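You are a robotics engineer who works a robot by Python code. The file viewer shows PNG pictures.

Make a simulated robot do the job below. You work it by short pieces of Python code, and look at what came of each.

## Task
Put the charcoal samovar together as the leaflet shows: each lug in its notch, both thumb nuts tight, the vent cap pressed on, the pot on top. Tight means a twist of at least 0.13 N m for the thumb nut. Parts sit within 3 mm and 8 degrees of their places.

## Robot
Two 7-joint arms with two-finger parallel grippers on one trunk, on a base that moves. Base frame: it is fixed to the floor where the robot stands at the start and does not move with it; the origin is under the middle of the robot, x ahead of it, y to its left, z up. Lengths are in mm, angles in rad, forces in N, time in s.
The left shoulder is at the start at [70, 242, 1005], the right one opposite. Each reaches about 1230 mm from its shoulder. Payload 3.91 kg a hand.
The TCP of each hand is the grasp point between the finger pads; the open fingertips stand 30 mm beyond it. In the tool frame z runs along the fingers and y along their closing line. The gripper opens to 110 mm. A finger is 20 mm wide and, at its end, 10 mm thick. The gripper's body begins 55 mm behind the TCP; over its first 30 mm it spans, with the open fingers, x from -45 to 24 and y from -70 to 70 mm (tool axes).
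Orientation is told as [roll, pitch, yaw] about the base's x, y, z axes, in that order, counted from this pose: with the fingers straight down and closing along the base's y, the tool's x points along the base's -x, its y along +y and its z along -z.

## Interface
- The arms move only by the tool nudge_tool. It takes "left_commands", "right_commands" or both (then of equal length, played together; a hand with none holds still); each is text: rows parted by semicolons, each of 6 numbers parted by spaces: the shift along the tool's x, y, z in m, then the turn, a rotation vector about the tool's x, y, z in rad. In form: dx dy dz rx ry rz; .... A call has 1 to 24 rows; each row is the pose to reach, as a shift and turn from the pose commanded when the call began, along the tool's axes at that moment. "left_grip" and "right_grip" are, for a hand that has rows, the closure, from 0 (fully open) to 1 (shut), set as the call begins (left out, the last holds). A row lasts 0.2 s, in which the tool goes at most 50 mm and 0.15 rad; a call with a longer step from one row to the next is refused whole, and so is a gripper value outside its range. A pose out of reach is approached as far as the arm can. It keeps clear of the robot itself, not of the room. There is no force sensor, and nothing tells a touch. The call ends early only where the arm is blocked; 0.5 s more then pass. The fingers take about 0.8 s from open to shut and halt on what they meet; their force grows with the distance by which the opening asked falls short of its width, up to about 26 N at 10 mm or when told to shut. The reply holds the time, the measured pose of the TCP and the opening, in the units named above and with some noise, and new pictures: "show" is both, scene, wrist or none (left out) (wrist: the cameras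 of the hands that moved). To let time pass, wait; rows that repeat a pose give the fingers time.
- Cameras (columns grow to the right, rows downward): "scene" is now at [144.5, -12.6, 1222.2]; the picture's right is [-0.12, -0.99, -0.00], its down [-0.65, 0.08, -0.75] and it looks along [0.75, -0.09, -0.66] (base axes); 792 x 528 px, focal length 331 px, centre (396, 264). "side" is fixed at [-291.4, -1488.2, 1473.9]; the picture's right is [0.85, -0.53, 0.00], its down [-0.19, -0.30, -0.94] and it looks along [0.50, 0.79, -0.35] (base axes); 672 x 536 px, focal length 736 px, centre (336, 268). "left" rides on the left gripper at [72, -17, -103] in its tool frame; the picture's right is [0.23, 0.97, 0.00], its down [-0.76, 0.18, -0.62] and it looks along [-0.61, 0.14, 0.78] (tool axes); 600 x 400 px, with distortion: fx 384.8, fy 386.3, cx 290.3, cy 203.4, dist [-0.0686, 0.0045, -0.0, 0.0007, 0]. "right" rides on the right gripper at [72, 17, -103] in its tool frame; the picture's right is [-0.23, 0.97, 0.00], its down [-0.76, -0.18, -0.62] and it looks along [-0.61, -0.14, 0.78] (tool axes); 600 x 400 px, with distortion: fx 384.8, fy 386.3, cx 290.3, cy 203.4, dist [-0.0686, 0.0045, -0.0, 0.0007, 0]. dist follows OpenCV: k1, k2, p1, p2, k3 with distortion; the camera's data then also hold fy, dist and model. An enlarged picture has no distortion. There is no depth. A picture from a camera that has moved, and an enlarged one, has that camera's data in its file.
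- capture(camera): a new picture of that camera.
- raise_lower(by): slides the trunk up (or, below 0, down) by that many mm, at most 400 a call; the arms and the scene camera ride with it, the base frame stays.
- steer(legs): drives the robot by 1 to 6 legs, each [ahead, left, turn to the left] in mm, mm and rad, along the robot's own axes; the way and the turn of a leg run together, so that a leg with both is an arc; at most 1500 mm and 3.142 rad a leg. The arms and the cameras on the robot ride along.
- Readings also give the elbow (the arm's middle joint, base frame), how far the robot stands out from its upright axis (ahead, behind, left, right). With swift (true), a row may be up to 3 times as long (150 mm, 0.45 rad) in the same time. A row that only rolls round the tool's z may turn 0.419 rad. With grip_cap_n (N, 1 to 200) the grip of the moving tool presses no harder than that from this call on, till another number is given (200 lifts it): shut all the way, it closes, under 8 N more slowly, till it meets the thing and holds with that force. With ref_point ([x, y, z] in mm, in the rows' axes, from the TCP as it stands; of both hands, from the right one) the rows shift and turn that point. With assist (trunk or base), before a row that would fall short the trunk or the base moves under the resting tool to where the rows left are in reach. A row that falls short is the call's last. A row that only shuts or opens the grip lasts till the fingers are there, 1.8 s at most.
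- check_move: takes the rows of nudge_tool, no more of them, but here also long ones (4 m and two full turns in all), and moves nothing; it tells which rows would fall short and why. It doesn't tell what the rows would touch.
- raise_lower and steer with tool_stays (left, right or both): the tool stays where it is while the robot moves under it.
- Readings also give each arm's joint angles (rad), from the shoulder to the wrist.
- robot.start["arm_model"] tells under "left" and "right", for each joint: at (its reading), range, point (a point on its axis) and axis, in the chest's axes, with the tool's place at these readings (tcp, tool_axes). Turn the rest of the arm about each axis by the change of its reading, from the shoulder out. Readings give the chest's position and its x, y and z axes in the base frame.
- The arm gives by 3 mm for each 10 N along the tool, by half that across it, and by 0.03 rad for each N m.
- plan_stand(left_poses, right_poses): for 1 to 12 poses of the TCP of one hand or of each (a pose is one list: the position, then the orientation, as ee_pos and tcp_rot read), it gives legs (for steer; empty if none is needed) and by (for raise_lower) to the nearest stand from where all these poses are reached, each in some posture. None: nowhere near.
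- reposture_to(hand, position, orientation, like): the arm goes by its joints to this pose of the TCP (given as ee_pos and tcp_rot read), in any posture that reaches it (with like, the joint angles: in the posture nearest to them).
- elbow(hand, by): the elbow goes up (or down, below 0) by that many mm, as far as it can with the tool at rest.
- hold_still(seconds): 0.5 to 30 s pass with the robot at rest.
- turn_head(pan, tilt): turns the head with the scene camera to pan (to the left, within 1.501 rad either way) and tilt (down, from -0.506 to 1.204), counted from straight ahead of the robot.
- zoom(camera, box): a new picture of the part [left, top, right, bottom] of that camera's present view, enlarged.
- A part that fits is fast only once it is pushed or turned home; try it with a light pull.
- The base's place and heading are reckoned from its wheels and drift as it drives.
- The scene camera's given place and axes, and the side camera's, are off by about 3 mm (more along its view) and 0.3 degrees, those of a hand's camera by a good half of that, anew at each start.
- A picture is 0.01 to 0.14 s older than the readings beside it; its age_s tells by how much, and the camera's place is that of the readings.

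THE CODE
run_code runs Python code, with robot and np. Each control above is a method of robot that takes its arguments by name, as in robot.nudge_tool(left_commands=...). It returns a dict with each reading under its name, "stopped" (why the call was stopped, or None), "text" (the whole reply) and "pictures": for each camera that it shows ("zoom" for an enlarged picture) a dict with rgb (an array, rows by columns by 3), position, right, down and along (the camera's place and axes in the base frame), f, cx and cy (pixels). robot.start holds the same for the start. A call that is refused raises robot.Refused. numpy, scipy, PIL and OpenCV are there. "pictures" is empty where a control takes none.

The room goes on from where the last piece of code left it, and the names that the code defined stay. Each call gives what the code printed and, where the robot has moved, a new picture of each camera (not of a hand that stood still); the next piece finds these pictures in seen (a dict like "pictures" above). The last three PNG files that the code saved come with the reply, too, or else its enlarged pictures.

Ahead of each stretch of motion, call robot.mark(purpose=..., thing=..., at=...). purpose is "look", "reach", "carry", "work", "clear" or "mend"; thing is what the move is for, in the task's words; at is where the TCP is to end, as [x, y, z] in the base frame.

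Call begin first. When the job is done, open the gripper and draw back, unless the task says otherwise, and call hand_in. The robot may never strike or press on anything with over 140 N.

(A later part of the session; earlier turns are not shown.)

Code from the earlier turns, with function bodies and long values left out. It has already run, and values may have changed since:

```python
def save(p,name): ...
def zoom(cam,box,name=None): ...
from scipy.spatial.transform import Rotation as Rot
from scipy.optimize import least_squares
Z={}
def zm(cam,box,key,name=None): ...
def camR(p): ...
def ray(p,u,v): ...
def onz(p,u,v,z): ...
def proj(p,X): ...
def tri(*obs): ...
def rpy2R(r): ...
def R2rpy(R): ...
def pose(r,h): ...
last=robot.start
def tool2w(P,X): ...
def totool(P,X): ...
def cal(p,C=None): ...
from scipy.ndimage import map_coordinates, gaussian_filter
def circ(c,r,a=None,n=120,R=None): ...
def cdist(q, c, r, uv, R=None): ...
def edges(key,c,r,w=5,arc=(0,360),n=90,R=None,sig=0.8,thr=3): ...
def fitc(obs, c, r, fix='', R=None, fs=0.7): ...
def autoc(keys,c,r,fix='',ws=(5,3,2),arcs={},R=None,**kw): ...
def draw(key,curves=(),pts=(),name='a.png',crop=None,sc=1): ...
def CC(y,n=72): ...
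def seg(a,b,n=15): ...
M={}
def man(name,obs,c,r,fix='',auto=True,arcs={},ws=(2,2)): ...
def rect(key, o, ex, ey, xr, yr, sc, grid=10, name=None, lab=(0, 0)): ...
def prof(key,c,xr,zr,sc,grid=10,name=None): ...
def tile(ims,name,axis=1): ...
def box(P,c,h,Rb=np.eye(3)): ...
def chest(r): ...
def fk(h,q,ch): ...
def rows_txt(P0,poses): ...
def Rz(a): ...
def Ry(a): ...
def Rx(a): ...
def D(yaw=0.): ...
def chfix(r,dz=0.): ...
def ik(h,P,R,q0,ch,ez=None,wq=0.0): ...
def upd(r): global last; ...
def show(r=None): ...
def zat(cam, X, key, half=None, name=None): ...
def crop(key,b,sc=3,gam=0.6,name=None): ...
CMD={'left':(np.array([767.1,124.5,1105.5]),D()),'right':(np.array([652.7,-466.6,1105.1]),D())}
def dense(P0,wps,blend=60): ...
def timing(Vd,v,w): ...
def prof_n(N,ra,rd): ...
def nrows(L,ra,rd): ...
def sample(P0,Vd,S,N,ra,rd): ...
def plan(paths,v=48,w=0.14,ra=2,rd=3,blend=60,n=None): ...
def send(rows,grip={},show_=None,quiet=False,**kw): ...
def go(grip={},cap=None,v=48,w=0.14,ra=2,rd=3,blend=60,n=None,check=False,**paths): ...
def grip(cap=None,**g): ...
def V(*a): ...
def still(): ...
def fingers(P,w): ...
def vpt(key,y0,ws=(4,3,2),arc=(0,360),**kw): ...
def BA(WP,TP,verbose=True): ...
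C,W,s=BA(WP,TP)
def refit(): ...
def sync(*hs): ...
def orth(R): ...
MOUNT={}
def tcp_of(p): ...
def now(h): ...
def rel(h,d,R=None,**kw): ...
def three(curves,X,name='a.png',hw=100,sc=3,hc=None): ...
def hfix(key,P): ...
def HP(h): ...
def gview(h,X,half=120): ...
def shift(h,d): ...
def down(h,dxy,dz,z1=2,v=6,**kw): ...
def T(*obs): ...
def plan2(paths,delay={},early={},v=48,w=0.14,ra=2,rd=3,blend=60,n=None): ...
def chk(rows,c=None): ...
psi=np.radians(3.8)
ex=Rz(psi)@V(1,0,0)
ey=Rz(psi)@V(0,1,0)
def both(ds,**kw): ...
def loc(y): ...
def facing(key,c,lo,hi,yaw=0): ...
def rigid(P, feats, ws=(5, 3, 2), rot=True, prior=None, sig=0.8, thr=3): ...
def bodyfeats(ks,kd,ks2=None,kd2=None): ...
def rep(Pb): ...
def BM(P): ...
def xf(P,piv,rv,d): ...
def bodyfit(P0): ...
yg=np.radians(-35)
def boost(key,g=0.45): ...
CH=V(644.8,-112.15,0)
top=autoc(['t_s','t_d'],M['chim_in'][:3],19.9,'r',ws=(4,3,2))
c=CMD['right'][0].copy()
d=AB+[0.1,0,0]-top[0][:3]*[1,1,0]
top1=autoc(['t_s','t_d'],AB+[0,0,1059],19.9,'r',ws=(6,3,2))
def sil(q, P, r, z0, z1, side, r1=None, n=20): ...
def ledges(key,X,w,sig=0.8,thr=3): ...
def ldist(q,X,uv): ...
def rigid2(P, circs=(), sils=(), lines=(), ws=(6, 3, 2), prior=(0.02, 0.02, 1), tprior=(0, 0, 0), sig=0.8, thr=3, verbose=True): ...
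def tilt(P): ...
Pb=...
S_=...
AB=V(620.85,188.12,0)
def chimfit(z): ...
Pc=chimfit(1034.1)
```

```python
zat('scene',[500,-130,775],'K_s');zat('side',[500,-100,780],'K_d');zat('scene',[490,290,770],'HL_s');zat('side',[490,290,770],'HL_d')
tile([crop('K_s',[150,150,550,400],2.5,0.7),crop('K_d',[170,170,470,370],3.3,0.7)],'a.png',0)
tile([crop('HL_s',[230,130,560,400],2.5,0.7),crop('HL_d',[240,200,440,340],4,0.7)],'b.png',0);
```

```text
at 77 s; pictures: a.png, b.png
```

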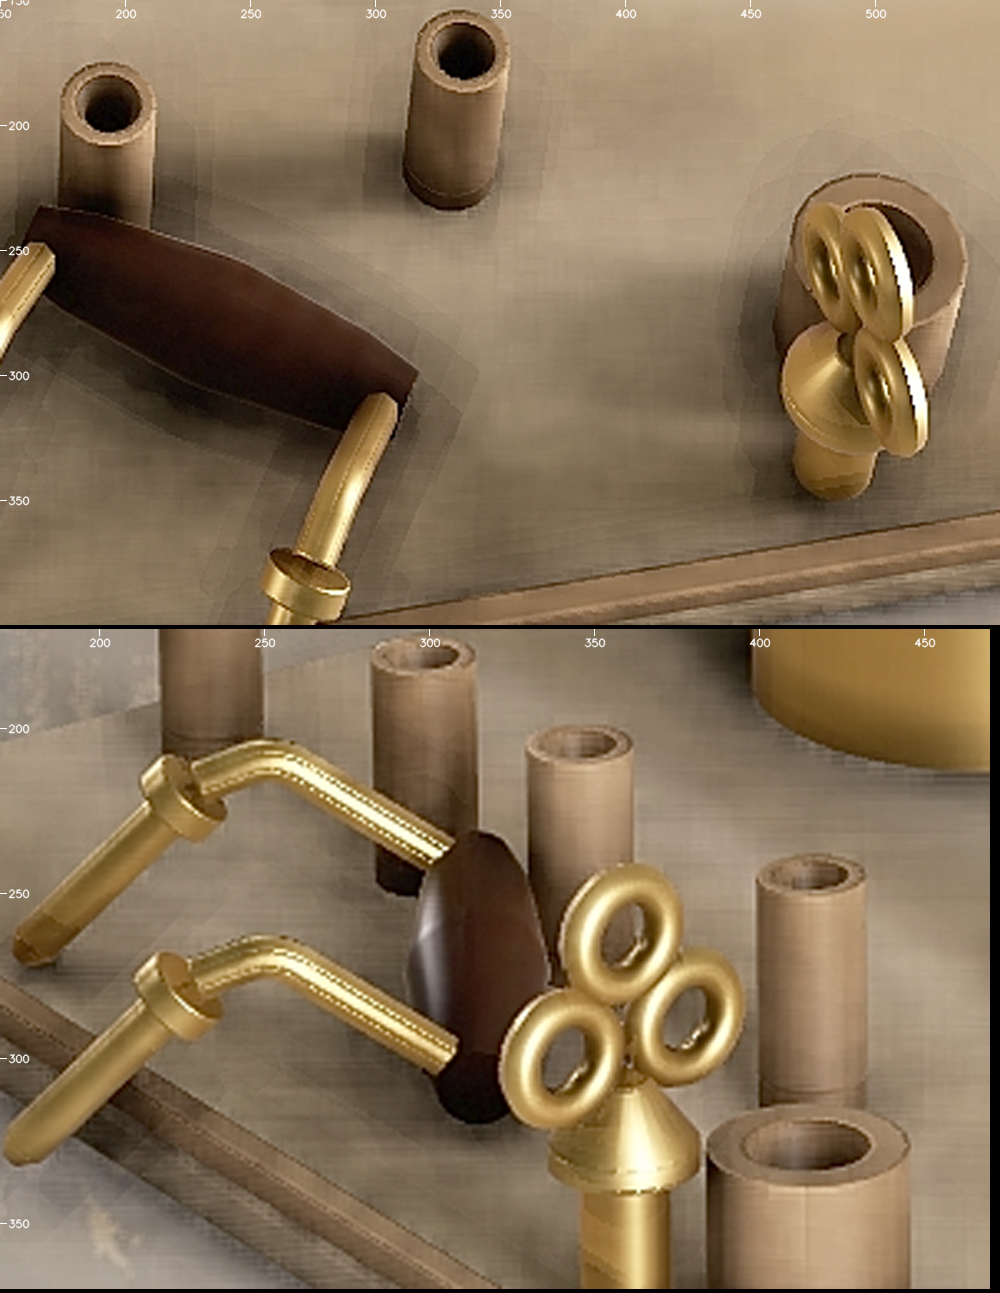

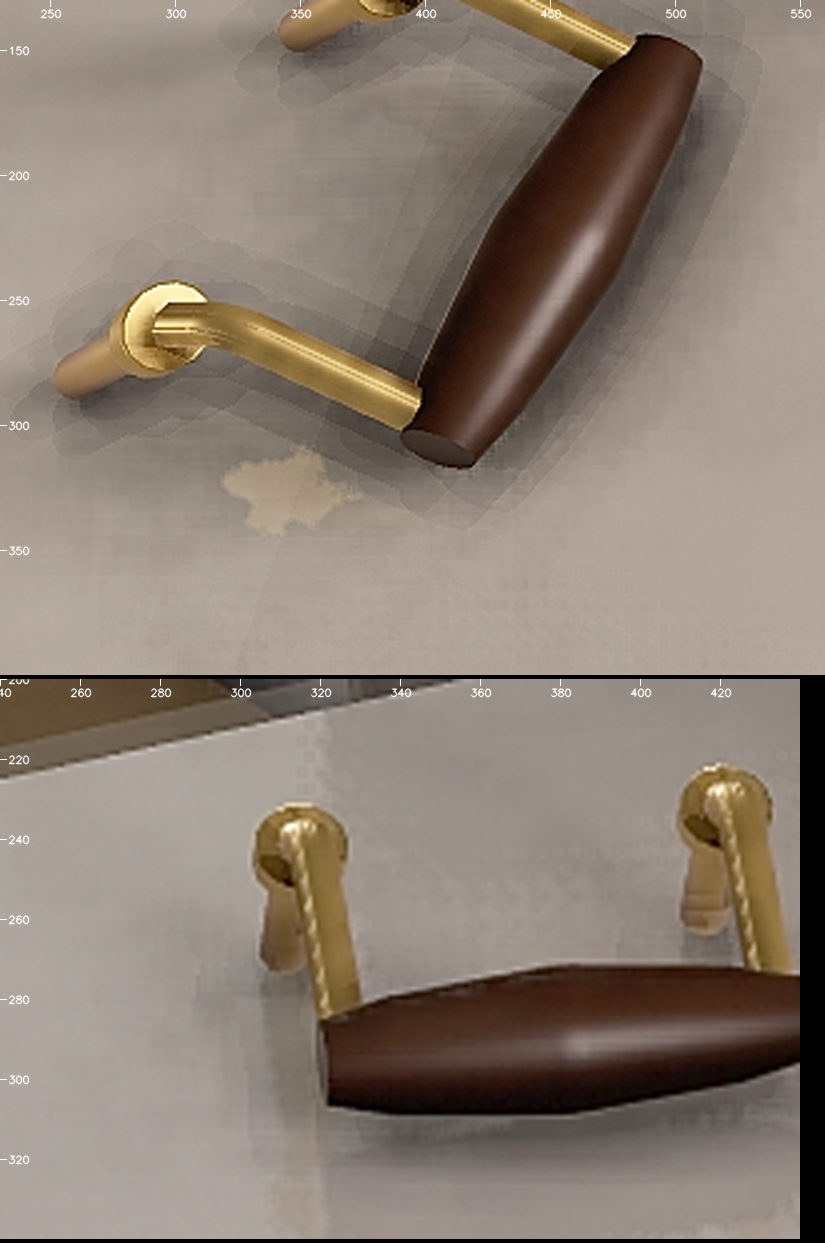

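```python
zat('scene',[480,-65,770],'HR_s');zat('scene',[500,290,770],'HL_s')
tile([crop('HR_s',[250,130,550,420],3,0.7),crop('HL_s',[230,120,550,380],3,0.7)],'a.png')
tile([crop('K_d',[160,190,420,400],3.5,0.7),crop('HL_d',[280,210,470,330],4,0.7)],'b.png');
```

```text
at 77 s; pictures: a.png, b.png
```

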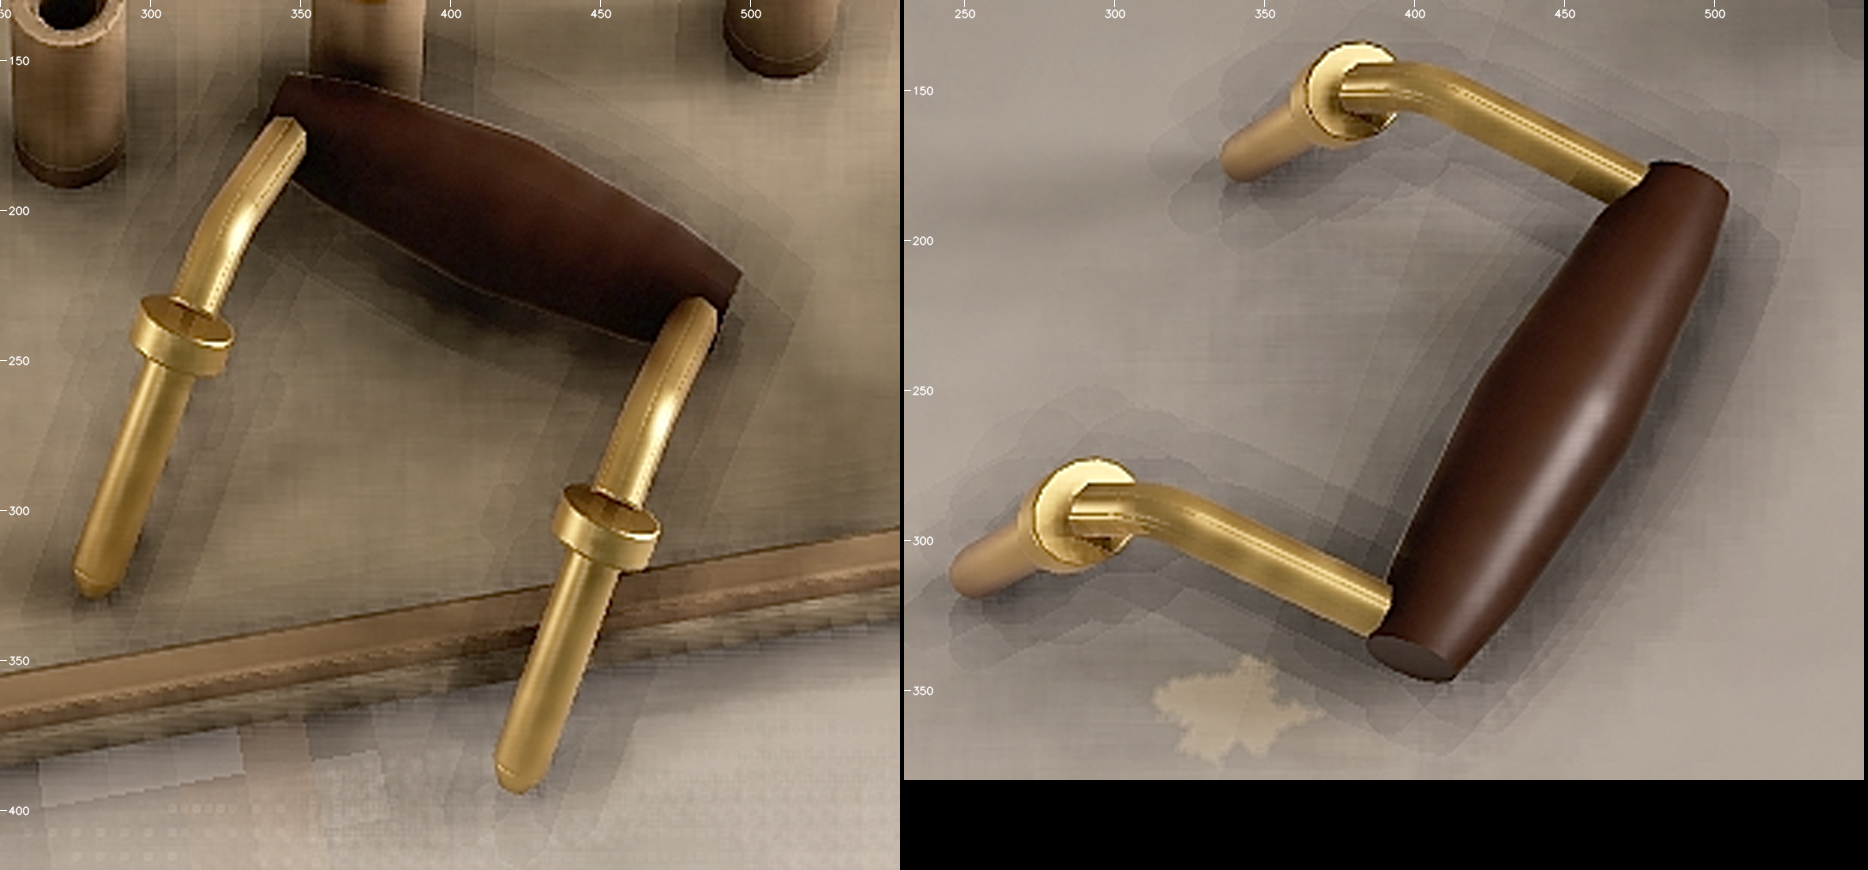

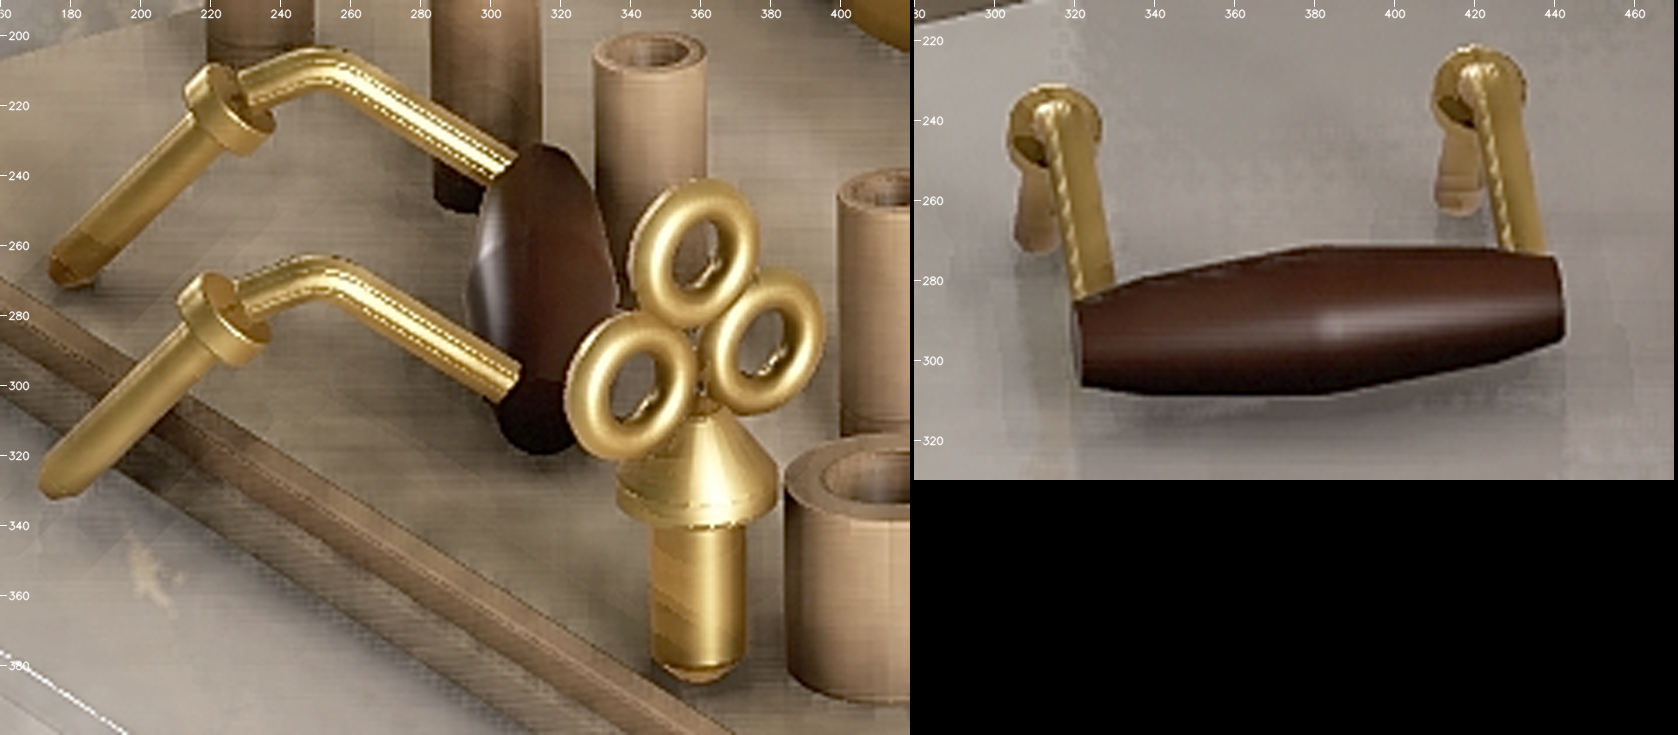

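```python
def hpts(g):
    s,a,b,L,hl=g
    return {'tp':[s,-a,-b-L],'tm':[-s,-a,-b-L],'cp':[s,-a,-b],'cm':[-s,-a,-b],'gp':[hl,0,0],'gm':[-hl,0,0]}
# local: x along the grip, y outward, z up when mounted
HO={'R':{'tm':[('HR_s',281.7,325.7),('K_d',177.7,269.1)],'tp':[('HR_s',423.3,390.7),('K_d',174.9,329.4)],'cm':[('HR_s',312.3,237.7),('K_d',229.4,218.9)],'cp':[('HR_s',454,300.7),('K_d',228,278.3)],'gm':[('HR_s',343,165.3),('K_d',315.1,241.4)],'gp':[('HR_s',493,233.3),('K_d',314.3,309.1)]},
    'L':{'tm':[('HL_s',342,174.3),('HL_d',416,259.5)],'tp':[('HL_s',252,312.7),('HL_d',310.8,269)],'cm':[('HL_s',381,149.3),('HL_d',421.3,232)],'cp':[('HL_s',291,289.7),('HL_d',315,242)],'gm':[('HL_s',491.3,181.7),('HL_d',441.3,284.5)],'gp':[('HL_s',399.3,339.3),('HL_d',321.3,295.8)]}}
HT={}
for n in HO:
    HT[n]={k:T(*v)[0] for k,v in HO[n].items()}; print(n,{k:v.round(1).tolist() for k,v in HT[n].items()})
def frame(t):
    x=t['cp']-t['cm']; x/=np.linalg.norm(x); z=(t['cp']+t['cm']-t['tp']-t['tm']); z-=x*(x@z); z/=np.linalg.norm(z)
    return (t['gp']+t['gm'])/2,np.c_[x,np.cross(z,x),z]
HF={n:frame(HT[n]) for n in HO}
for n in HO: print({k:totool(HF[n],v)[0].round(1).tolist() for k,v in HT[n].items()})
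kt=T(('K_s',497.6,258),('K_d',358.9,262.9)); kn=T(('K_s',504.4,308),('K_d',340.6,300.3)); kf=T(('K_s',481.6,257.2),('K_d',378,287.4)); print(kt,kn,kf)
print('key yaw',np.degrees(np.arctan2(*(kf[0]-kn[0])[1::-1])))
tile([prof('K_d',kt[0],(-25,45),(750,825),9,5),prof('t_d',AB,(-100,100),(900,1050),4)],'a.png');
```

```text
R {'tm': [469.0, -25.8, 759.2], 'tp': [444.4, -69.5, 755.0], 'cm': [486.8, -37.7, 781.6], 'cp': [462.3, -81.2, 777.3], 'gm': [519.0, -51.6, 769.8], 'gp': [491.2, -99.6, 764.5]}
L {'tm': [546.1, 326.3, 751.4], 'tp': [498.1, 340.6, 751.3], 'cm': [539.9, 304.6, 773.3], 'cp': [492.1, 319.1, 772.8], 'gm': [533.3, 271.5, 758.6], 'gp': [479.8, 287.3, 758.4]}
{'tm': [-24.9, -33.4, -45.8], 'tp': [25.3, -33.6, -45.8], 'cm': [-25.2, -33.5, -14.9], 'cp': [24.8, -33.5, -14.9], 'gm': [-27.9, 0.1, 0.4], 'gp': [27.9, -0.1, -0.4]}
{'tm': [-24.1, -33.9, -45.6], 'tp': [26.0, -34.0, -45.1], 'cm': [-24.7, -34.0, -14.2], 'cp': [25.2, -34.0, -14.2], 'gm': [-27.9, -0.0, -0.3], 'gp': [27.9, 0.0, 0.3]}
(array([ 479.471, -155.253,  807.493]), [0.32, 0.32]) (array([ 469.823, -156.83 ,  794.423]), [0.25, 0.25]) (array([ 488.355, -153.674,  794.425]), [0.07, 0.07])
key yaw 9.664426498069473
at 77 s; pictures: a.png
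```

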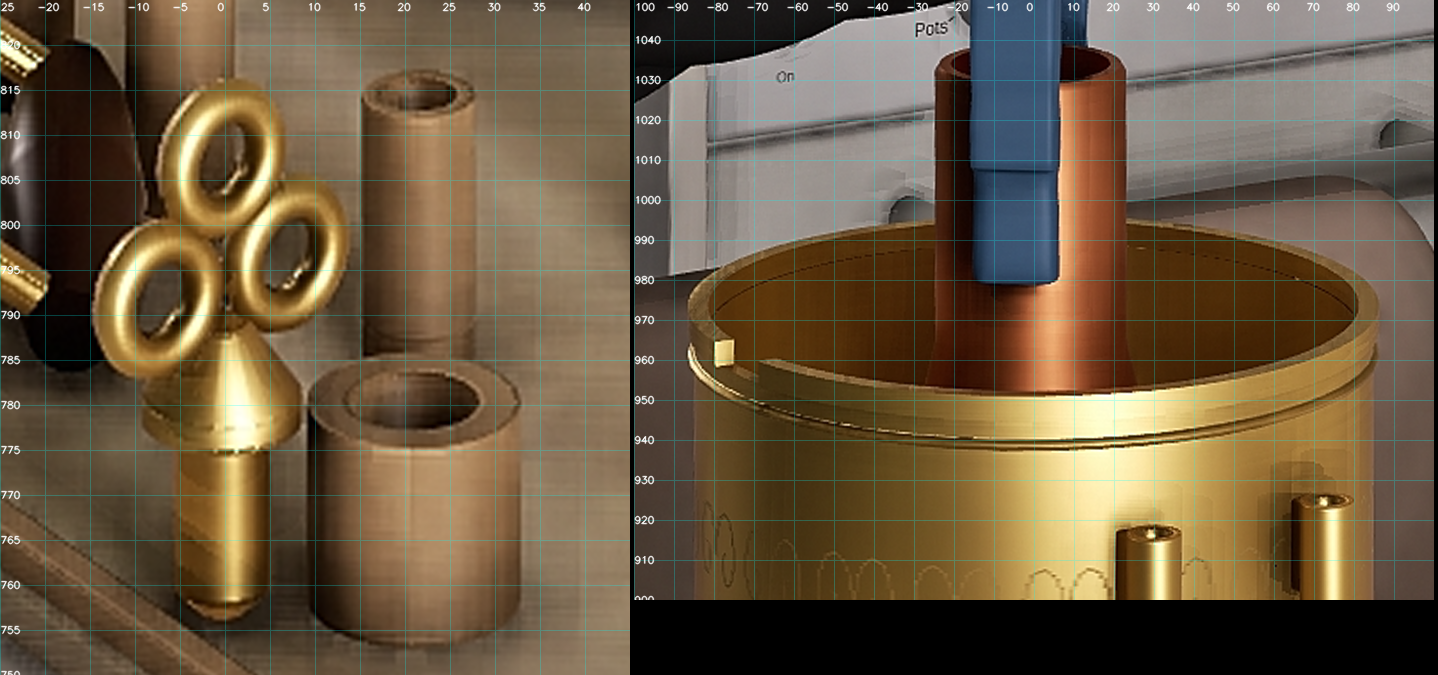

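```python
def boxpts(lo,hi,st=4):
    ax=[np.linspace(l,h,max(2,int((h-l)/st)+1)) for l,h in zip(lo,hi)]
    G=np.stack(np.meshgrid(*ax,indexing='ij'),-1); m=np.zeros(G.shape[:3],bool)
    m[[0,-1]]=1;m[:,[0,-1]]=1;m[:,:,[0,-1]]=1; return G[m]
def handpts(h,w):
    o={}
    f=np.vstack([boxpts([-10,w/2,5],[10,w/2+10,30],2),boxpts([-11,w/2,-42],[11,w/2+15,5],3),boxpts([-12,w/2,-55],[12,w/2+16,-42])])
    o['f+']=f;o['f-']=f*[1,-1,1]
    o['body']=np.vstack([boxpts([-24,-55,-107],[24,55,-55]),boxpts([-45,-20,-107],[-24,20,-65])])
    t,Rm=MOUNT[h]; o['cam']=t+boxpts([-13,-13,-25],[13,13,1])@Rm.T
    a=np.linspace(0,2*np.pi,48); o['wrist']=np.vstack([np.c_[40*np.cos(a),40*np.sin(a),0*a+z] for z in range(-150,-100,6)]+[np.c_[50*np.cos(b)*np.cos(a),50*np.cos(b)*np.sin(a),0*a-190+50*np.sin(b)] for b in np.linspace(-1.4,1.4,15)])
    return o
from matplotlib.path import Path as MP
```

```text
Traceback (most recent call last):
  File "code62", line 14, in <module>
    from matplotlib.path import Path as MP
ModuleNotFoundError: No module named 'matplotlib'
at 77 s; pictures: none, as the robot has not moved
```

```python
def sd_poly(Q,poly):
    poly=np.array(poly,float); d=np.full(len(Q),1e9); ins=np.zeros(len(Q),bool)
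    for a,b in zip(poly,np.roll(poly,-1,0)):
        e=b-a
        if not(a[0]==0 and b[0]==0):
            t=np.clip((Q-a)@e/(e@e),0,1); d=np.minimum(d,np.linalg.norm(Q-a-t[:,None]*e,axis=1))
        if e[1]!=0: ins^=((a[1]>Q[:,1])!=(b[1]>Q[:,1]))&(Q[:,0]<a[0]+(Q[:,1]-a[1])*e[0]/e[1])
    return np.where(ins,-d,d)
def rev(c,poly): return lambda X: sd_poly(np.c_[np.linalg.norm(X[:,:2]-np.array(c[:2]),axis=1),X[:,2]],poly)
def cyl(c,r,z0,z1): return rev(c,[(0,z0),(r,z0),(r,z1),(0,z1)])
def caps(a,b,r):
    a=np.array(a,float);b=np.array(b,float);e=b-a
    return lambda X: np.linalg.norm(X-a-np.clip((X-a)@e/(e@e),0,1)[:,None]*e,axis=1)-r
def obox(c,R,h):
    def f(X):
        q=np.abs((X-c)@R)-h; return np.linalg.norm(np.maximum(q,0),axis=1)+np.minimum(q.max(1),0)
    return f
def SV(x,y,z): return AB+x*ex+y*ey+V(0,0,z)
peg4=autoc(['K_s','K_d'],[530.3,-112.6,788.3],6.5,ws=(6,3,2))[0]; stand=autoc(['K_s','K_d'],[505,-155,780],12,ws=(8,4,2))[0]; print(peg4,stand)
OB={'table':lambda X:X[:,2]-750.6,'board':obox(V(635,-245,754),Rz(psi),V(178,295,4.2)),
 'plate':obox(AB+[0,0,761],Rz(psi),V(66,66,11)),'foot':rev(AB,[(0,772),(60,772),(36,796),(42,826),(42,838),(0,838)]),
 'body':rev(AB,[(0,836),(45,836),(65,848),(79,868),(86.5,889),(86.3,974.8),(80,974.8),(80,900),(0,900)]),'chim':rev(AB,[(0,850),(31,850),(31,940),(24,965),(24,1034.5),(0,1034.5)]),
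 'tap':caps(SV(-80,0,876),SV(-140,0,874),8),'spout':caps(SV(-143,0,870),SV(-150,0,845),6),'tapsock':cyl(SV(-117.3,0,0),11,860,888.7),
 'crown':rev(M['crown_out'],[(0,758),(31,758),(31,780),(48,815),(48,822),(0,822)]),'pot':cyl(M['pot_out'],52,758,824),'lid':rev(M['lidhole'],[(0,758),(92,758),(92,768),(70,778),(36,778),(31,790.3),(0,790.3)]),
 'knob2':cyl(W['knob2'],11,758,776.3),'knob1':cyl(W['knob1'],11,758,776.3),'stand':cyl(stand,12,758,stand[2]),'peg4':cyl(peg4,6.5,758,788.3)}
for k in('peg1','peg2','peg3'): OB[k]=cyl(W[k],6.5,758,788.3)
for sx in(1,-1):
    for sy in(1,-1): OB['sock%d%d'%(sx,sy)]=cyl(SV(25*sx,92*sy,0),6.5,915,943.8)
def clear(h,P,w,thr=15,skip=()):
    out=[]
    for pn,pts in handpts(h,w).items():
        X=tool2w(P,pts)
        for on,f in OB.items():
            if on in skip: continue
            d=f(X).min()
            if d<thr: out.append((round(float(d),1),pn,on))
    return sorted(out)
def hgrasp(F,phi,y,z,cam=1):
    # hand on a handle frame F; phi: inward lean in the mounted pose; fingertip middle at local (y,z); cam=1: camera outward
    up=np.array([0,-np.sin(phi),np.cos(phi)]); zt=-up; xt=cam*np.array([0,np.cos(phi),np.sin(phi)]); Rl=np.c_[xt,np.cross(zt,xt),zt]
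    return tool2w(F,np.array([0,y,z])+30*up)[0],F[1]@Rl
MR=(SV(0,-92-33.7,943.8+3.7+14.6),np.c_[-ex,-ey,[0,0,1]]); ML=(SV(0,92+33.7,943.8+3.7+14.6),np.c_[ex,ey,[0,0,1]])
for n in 'RL': print(n,'lean of pins',np.degrees(np.arccos(HF[n][1][2,2])),HF[n][1].round(3).tolist())
for phi in (10,15,20):
  for y,z in((-14,-9),(-16,-10),(-12,-8)):
    print(phi,y,z,'grasp',clear('right',hgrasp(HF['R'],np.radians(phi),y,z),62,8),'mount',clear('right',hgrasp(MR,np.radians(phi),y,z),62,10))
for phi in(45,55,60):
    print('L1',phi,clear('left',hgrasp(HF['L'],np.radians(phi),-9,-13),66,20))
# table edges
q=cal(Z['0scene']); print([onz(q,u,v,750.6).round(0).tolist() for u,v in((95,398),(115,419),(140,300),(190,200),(300,395),(25,250),(105,167))])
```

```text
[ 530.392 -111.42   787.794    5.601] [ 506.293 -156.602  777.316   11.099]
R lean of pins 43.853124134123604 [[-0.488, 0.66, 0.571], [-0.868, -0.302, -0.393], [-0.087, -0.687, 0.721]]
L lean of pins 45.93290924507531 [[-0.957, -0.196, -0.216], [0.291, -0.667, -0.685], [-0.009, -0.718, 0.696]]
10 -14 -9 grasp [(2.7, 'f-', 'peg3'), (3.0, 'f+', 'board'), (3.7, 'f-', 'peg2')] mount [(9.1, 'f+', 'sock-1-1'), (9.1, 'f-', 'sock1-1')]
10 -16 -10 grasp [(3.6, 'f+', 'board'), (4.0, 'f-', 'peg2'), (4.0, 'f-', 'peg3')] mount [(7.4, 'f+', 'sock-1-1'), (7.4, 'f-', 'sock1-1')]
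10 -12 -8 grasp [(1.7, 'f-', 'peg3'), (2.3, 'f+', 'board'), (3.5, 'f-', 'peg2')] mount []
15 -14 -9 grasp [(3.7, 'f+', 'board'), (3.7, 'f-', 'peg2'), (4.1, 'f-', 'peg3')] mount [(8.5, 'f+', 'sock-1-1'), (8.5, 'f-', 'sock1-1')]
15 -16 -10 grasp [(4.0, 'f-', 'peg2'), (4.4, 'f+', 'board'), (5.8, 'f-', 'peg3')] mount [(6.7, 'f+', 'sock-1-1'), (6.7, 'f-', 'sock1-1')]
15 -12 -8 grasp [(2.6, 'f-', 'peg3'), (3.1, 'f+', 'board'), (3.5, 'f-', 'peg2')] mount []
20 -14 -9 grasp [(3.7, 'f-', 'peg2'), (4.5, 'f+', 'board'), (5.8, 'f-', 'peg3')] mount [(8.0, 'f+', 'sock-1-1'), (8.0, 'f-', 'sock1-1'), (9.6, 'body', 'chim')]
20 -16 -10 grasp [(4.1, 'f-', 'peg2'), (5.2, 'f+', 'board'), (7.6, 'f-', 'peg3')] mount [(6.2, 'f+', 'sock-1-1'), (6.2, 'f-', 'sock1-1'), (7.4, 'body', 'chim'), (8.2, 'f+', 'body'), (8.2, 'f-', 'body')]
20 -12 -8 grasp [(3.7, 'f-', 'peg2'), (3.8, 'f+', 'board'), (4.2, 'f-', 'peg3')] mount [(9.9, 'f+', 'sock-1-1'), (9.9, 'f-', 'sock1-1')]
L1 45 [(4.8, 'f+', 'table'), (5.5, 'f-', 'table'), (6.4, 'body', 'body'), (7.2, 'cam', 'tapsock'), (15.0, 'cam', 'tap'), (16.8, 'wrist', 'body'), (19.8, 'cam', 'body')]
L1 55 [(3.3, 'f+', 'table'), (4.1, 'f-', 'table'), (16.4, 'cam', 'body'), (19.1, 'body', 'body')]
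L1 60 [(2.5, 'f+', 'table'), (3.2, 'f-', 'table'), (17.3, 'cam', 'body')]
[[428.0, 403.0, 751.0], [392.0, 358.0, 751.0], [626.0, 428.0, 751.0], [1003.0, 464.0, 751.0], [400.0, 103.0, 751.0], [815.0, 756.0, 751.0], [1246.0, 807.0, 751.0]]
at 77 s; pictures: none, as the robot has not moved
```

```python
robot.mark(purpose='clear',thing='chimney',at=[600,120,1085])
grip(right=62)
KY=V(479.2,-155.25,0); yk=np.radians(9.7)
G1=hgrasp(HF['L'],np.radians(55),-9,-13)
def back(P,d): return (P[0]-d*P[1][:,2],P[1])
c=CMD['right'][0]
rows=plan2({'right':[(c*[1,1,0]+[0,0,1095],D(yg),35),(V(560,20,1070),D(yg*0.5)),(KY+[0,0,930],D(yk)),(KY+[0,0,855],D(yk))],'left':[back(G1,130)+(50,),back(G1,35)]})
def pathclear(h,rows,w,thr=12,skip=()):
    best={}
    for i,P in enumerate(rows):
        for d,pn,on in clear(h,P,w,thr,skip):
            if (pn,on) not in best or d<best[pn,on][0]: best[pn,on]=(d,i)
    return best
print(pathclear('left',rows['left'],68),pathclear('right',rows['right'],62)); t=chk(rows); print(t)
robot.mark(purpose='reach',thing='tap key and left handle',at=list(KY+[0,0,820]))
if t=='every row is in reach': send(rows,{'left':68})
zat('scene',AB+[0,0,1000],'t_s',70);print('chimney',autoc(['t_s'],AB+[0,0,1034.5],19.9,'rz',ws=(4,3,2)))
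def hmodel(F):
    o=[]
    for s in(1,-1):
        o+=[tool2w(F,seg([25*s,-33.7,-45.6],[25*s,-33.7,-10],10)),circ(tool2w(F,[25*s,-33.7,-14.6])[0],5.5,n=16,R=F[1]),circ(tool2w(F,[28*s,0,0])[0],5,n=16,R=F[1]@Ry(np.pi/2))]
    return np.vstack(o)
X=tool2w(HF['L'],[0,-15,-15])[0]
gview('left',X,190); three([hmodel(HF['L']),fingers(HP('left'),last['left_gripper_width'])],X+[0,0,10],hw=150,sc=2)
def kmodel(c,yaw):
    R=Rz(yaw)@Rx(np.pi/2); u=Rz(yaw)@V(1,0,0)
    return np.vstack([circ(c+u*a+[0,0,z],8.2,n=24,R=R) for a,z in((0,49.3),(9.4,36.2),(-9.4,36.2))]+[circ(c+[0,0,20],9,n=24),circ(c+[0,0,2],5.3,n=16)])
gview('right',KY+[0,0,795],130); three([kmodel(KY+[0,0,758.2],yk),fingers(HP('right'),last['right_gripper_width'])],KY+[0,0,805],'b.png',hw=150,sc=2)
```

```text
right rows 1 pos [ 620.8  188.5 1013.6] err [ 0.9 -0.9 -3.6] rot err [ 0.001  0.005 -0.002] w 62.1 q [ 1.82  0.19 -1.74  1.84  1.78 -1.39  2.22] el [592.6, -311.3, 1293.0]
{} {('f-', 'chim'): (6.5, 0), ('f+', 'chim'): (7.5, 0)}
every row is in reach
right rows 14 pos [ 478.2 -155.1  853.3] err [-1.   0.2 -1.7] rot err [ 0.004 -0.     0.002] w 62.1 q [ 1.61  0.89 -1.94  2.44  1.32 -1.34  1.41] el [437.5, -641.6, 1171.6]
left rows 14 pos [511.4 304.4 817.6] err [-2.1  0.1 -2.5] rot err [ 0.002  0.005 -0.001] w 68.3 q [ 1.23  1.27 -1.57  2.33 -1.78  1.28 -0.8 ] el [253.4, 748.9, 1105.3]
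chimney (array([ 620.806,  188.433, 1034.5  ,   19.9  ]), 0.25, 90)
at 81 s; pictures: scene, right, left, side, a.png, b.png
```

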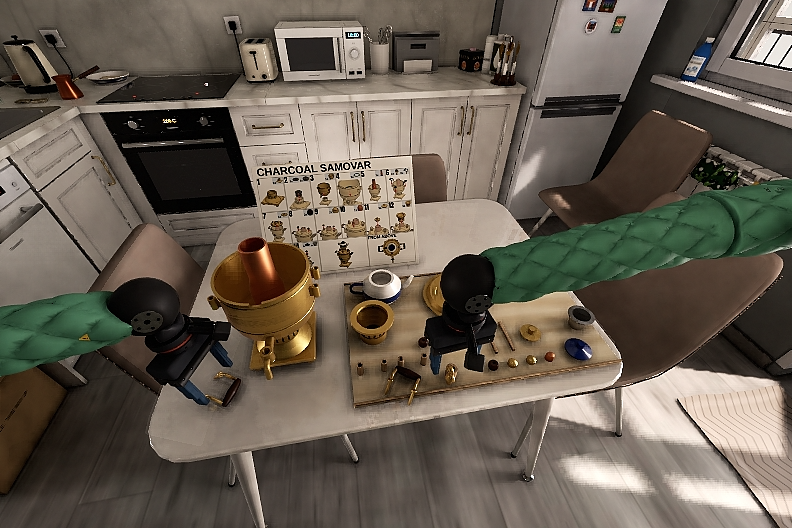

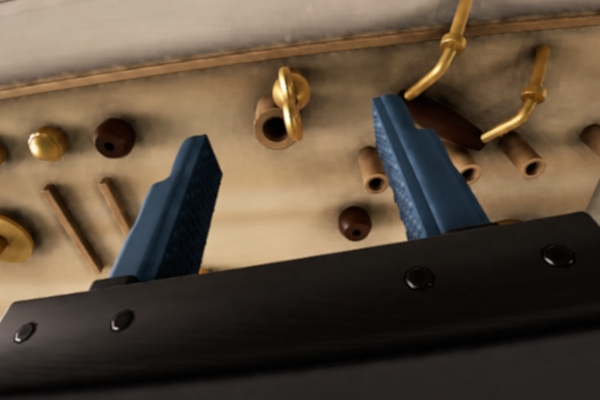

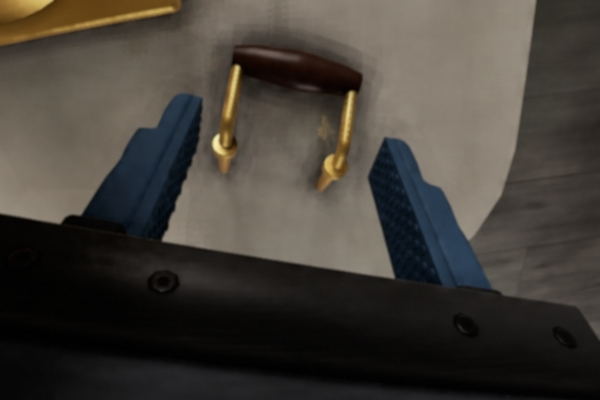

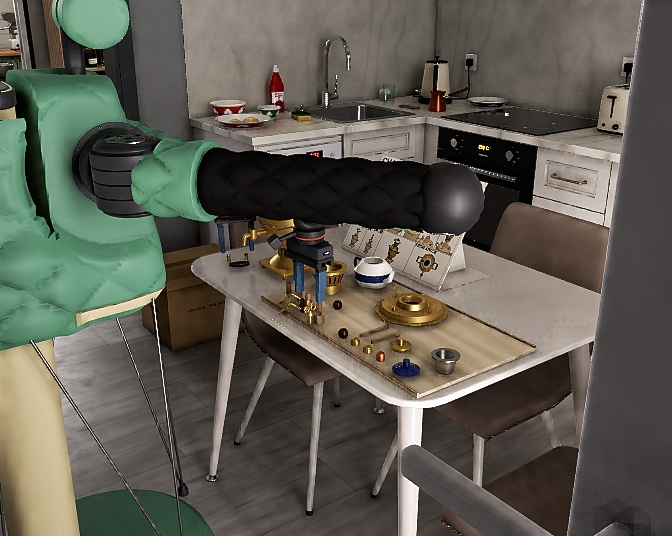

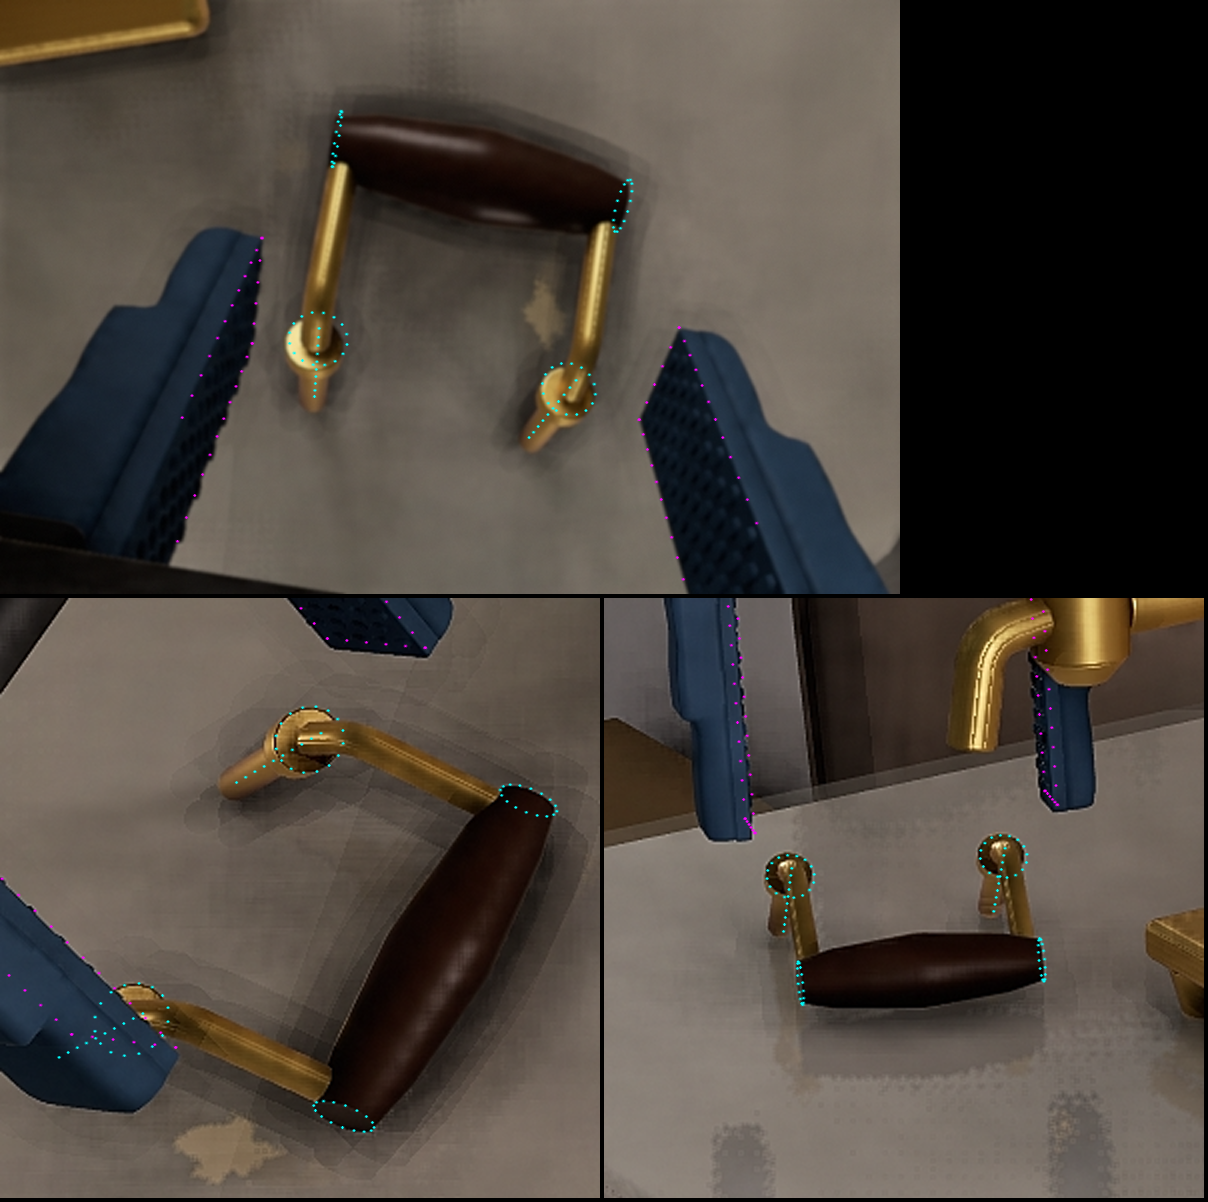

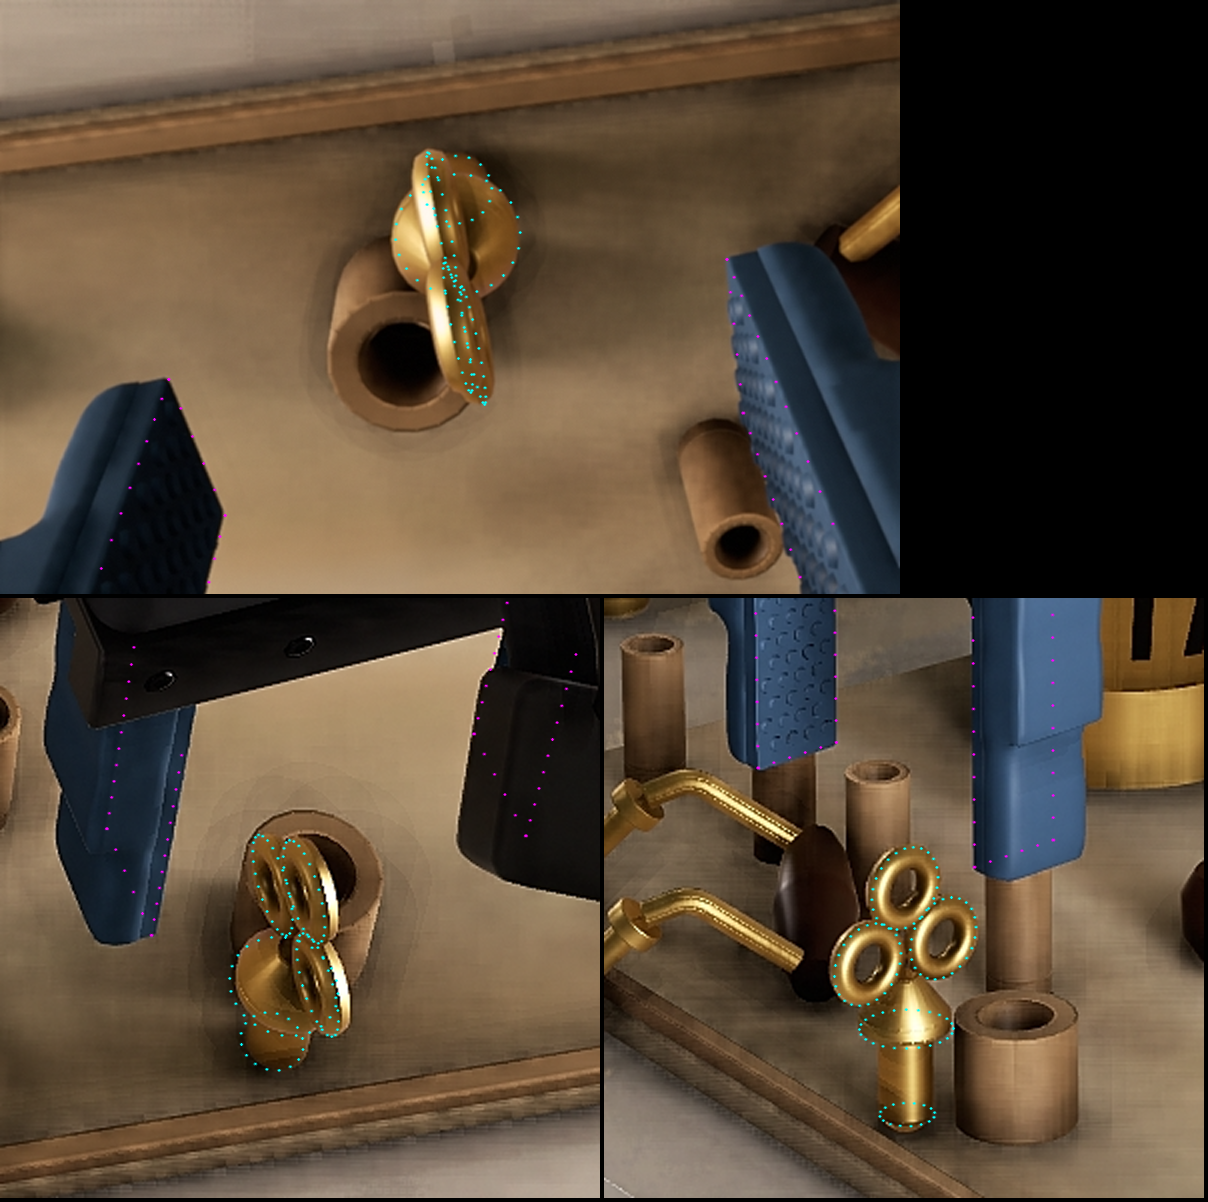

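```python
shift('left',[-0.3,-0.2,-0.7])
def turned(F,ang,to):
    piv=tool2w(F,[0,-15,-15])[0]; return xf(F,piv,[0,0,ang],np.r_[np.array(to)-piv[:2],0])
out0=np.arctan2(HF['L'][1][1,1],HF['L'][1][0,1]); full=(np.pi/2+psi-out0); print(np.degrees(full))
ch=chfix(last); q=np.array(last['left_joint angles'])
def iktrack(h,poses,q,ez=None):
    o=[]
    for P in poses:
        q,e,pts=ik(h,P[0],P[1],q,ch,wq=2.0); q,e,pts=ik(h,P[0],P[1],q,ch,wq=0.05); o.append((q,e,pts))
    return o
for ang in(full,full-0.6,full-1.2):
    F2=turned(HF['L'],ang,[495,335])
    ps=[hgrasp(turned(HF['L'],a,[495,335]),np.radians(55),-9,-13) for a in np.linspace(0,ang,6)]
    G2=hgrasp(F2,np.radians(12),-15,-9.5); GM=hgrasp(ML,np.radians(12),-15,-9.5)
    r=iktrack('left',ps+[G2,(GM[0]+[-40,40,0],G2[1]),GM],q)
    print('ang',np.degrees(ang))
    for q_,e,pts in r[-4:]: print(q_.round(2),round(e,1),pts[3].round(0),pts[5].round(0))
    print([clear('left',P,60,20,('table',)) for P in ps],clear('left',G2,64,20),clear('left',GM,64,10))
```

```text
200.18059278085698
ang 200.18059278085698
[ 0.99  1.23 -1.4   2.36 -2.03  1.59  2.77] 0.0 [ 263.  741. 1052.] [499. 306. 973.]
[ 0.9   1.49 -1.38  2.25 -1.42  0.83  2.18] 0.0 [ 146.  780. 1122.] [490. 462. 945.]
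[ 1.16  1.41 -1.19  2.23 -1.22  1.16  2.35] 0.0 [ 197.  772. 1131.] [ 569.  438. 1140.]
[ 1.42  1.04 -1.39  2.2  -1.68  1.85  2.78] 0.0 [ 381.  693. 1127.] [ 617.  253. 1168.]
[[], [], [], [], [], []] [(6.1, 'f+', 'table'), (6.8, 'f-', 'table')] [(8.3, 'f+', 'sock11'), (8.3, 'f-', 'sock-11')]
ang 165.80312507300758
[ 1.02  1.25 -1.45  2.39 -2.12  1.52  2.2 ] 0.0 [ 255.  746. 1063.] [482. 309. 973.]
[ 0.93  1.36 -1.33  2.13 -1.29  1.22  1.65] 0.0 [ 205.  765. 1083.] [562. 443. 945.]
[ 1.18  1.28 -1.18  2.11 -1.09  1.49  1.83] 0.0 [ 256.  754. 1109.] [ 630.  422. 1139.]
[ 1.36  1.03 -1.32  2.2  -1.7   1.89  2.77] 0.0 [ 381.  691. 1111.] [ 617.  253. 1168.]
[[], [], [], [], [], []] [(6.1, 'f+', 'table'), (6.8, 'f-', 'table')] [(8.3, 'f+', 'sock11'), (8.3, 'f-', 'sock-11')]
ang 131.42565736515817
[ 1.05  1.29 -1.5   2.41 -2.16  1.41  1.61] 0.0 [ 240.  754. 1076.] [469. 321. 973.]
[ 1.03  1.21 -1.4   2.07 -1.34  1.56  1.25] 0.0 [ 273.  738. 1057.] [611. 386. 945.]
[ 1.27  1.17 -1.27  2.04 -1.09  1.8   1.38] 0.0 [ 317.  727. 1105.] [ 671.  375. 1139.]
[ 1.35  1.03 -1.31  2.2  -1.7   1.89  2.77] 0.0 [ 381.  691. 1108.] [ 617.  253. 1168.]
[[], [], [], [], [], []] [(6.1, 'f+', 'table'), (6.8, 'f-', 'table')] [(8.3, 'f+', 'sock11'), (8.3, 'f-', 'sock-11')]
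at 81 s; pictures: none, as the robot has not moved
```

```python
G1=(G1[0]+[0,0,1.0],G1[1])
rows=plan2({'left':[G1],'right':[(KY+[0,0,819.5],D(yk))]},v=14); send(rows,{'right':26})
grip(left=0,right=0)
gview('left',X,190); three([hmodel(HF['L']),fingers(HP('left'),last['left_gripper_width'])],X+[0,0,10],hw=150,sc=2)
gview('right',KY+[0,0,795],130); Z['key0']=Z['h']; three([kmodel(KY+[0,0,758.2],yk),fingers(HP('right'),last['right_gripper_width'])],KY+[0,0,795],'b.png',hw=150,sc=2)
```

```text
left rows 5 pos [510.5 297.8 785.1] err [-1.7 -1.1 -1.4] rot err [ 0.002  0.005 -0.001] w 68.3 q [ 1.18  1.25 -1.59  2.31 -1.83  1.25 -0.79] el [260.2, 744.7, 1092.7]
right rows 5 pos [ 478.6 -156.2  816.2] err [-0.6 -0.9 -3.3] rot err [0.002 0.001 0.002] w 26.3 q [ 1.55  0.88 -1.96  2.42  1.24 -1.31  1.41] el [441.6, -640.0, 1148.4]
left rows 1 pos [511.  297.9 785.1] err [-1.2 -1.  -1.4] rot err [-0.002  0.001 -0.002] w 54.8 q [ 1.18  1.25 -1.59  2.31 -1.83  1.25 -0.79] el [258.6, 742.7, 1090.3]
right rows 1 pos [ 478.9 -155.8  818.5] err [-0.3 -0.6 -1. ] rot err [0.002 0.001 0.002] w 4.0 q [ 1.55  0.88 -1.96  2.42  1.25 -1.31  1.41] el [440.5, -639.5, 1149.3]
at 84 s; pictures: scene, right, left, side, a.png, b.png
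```

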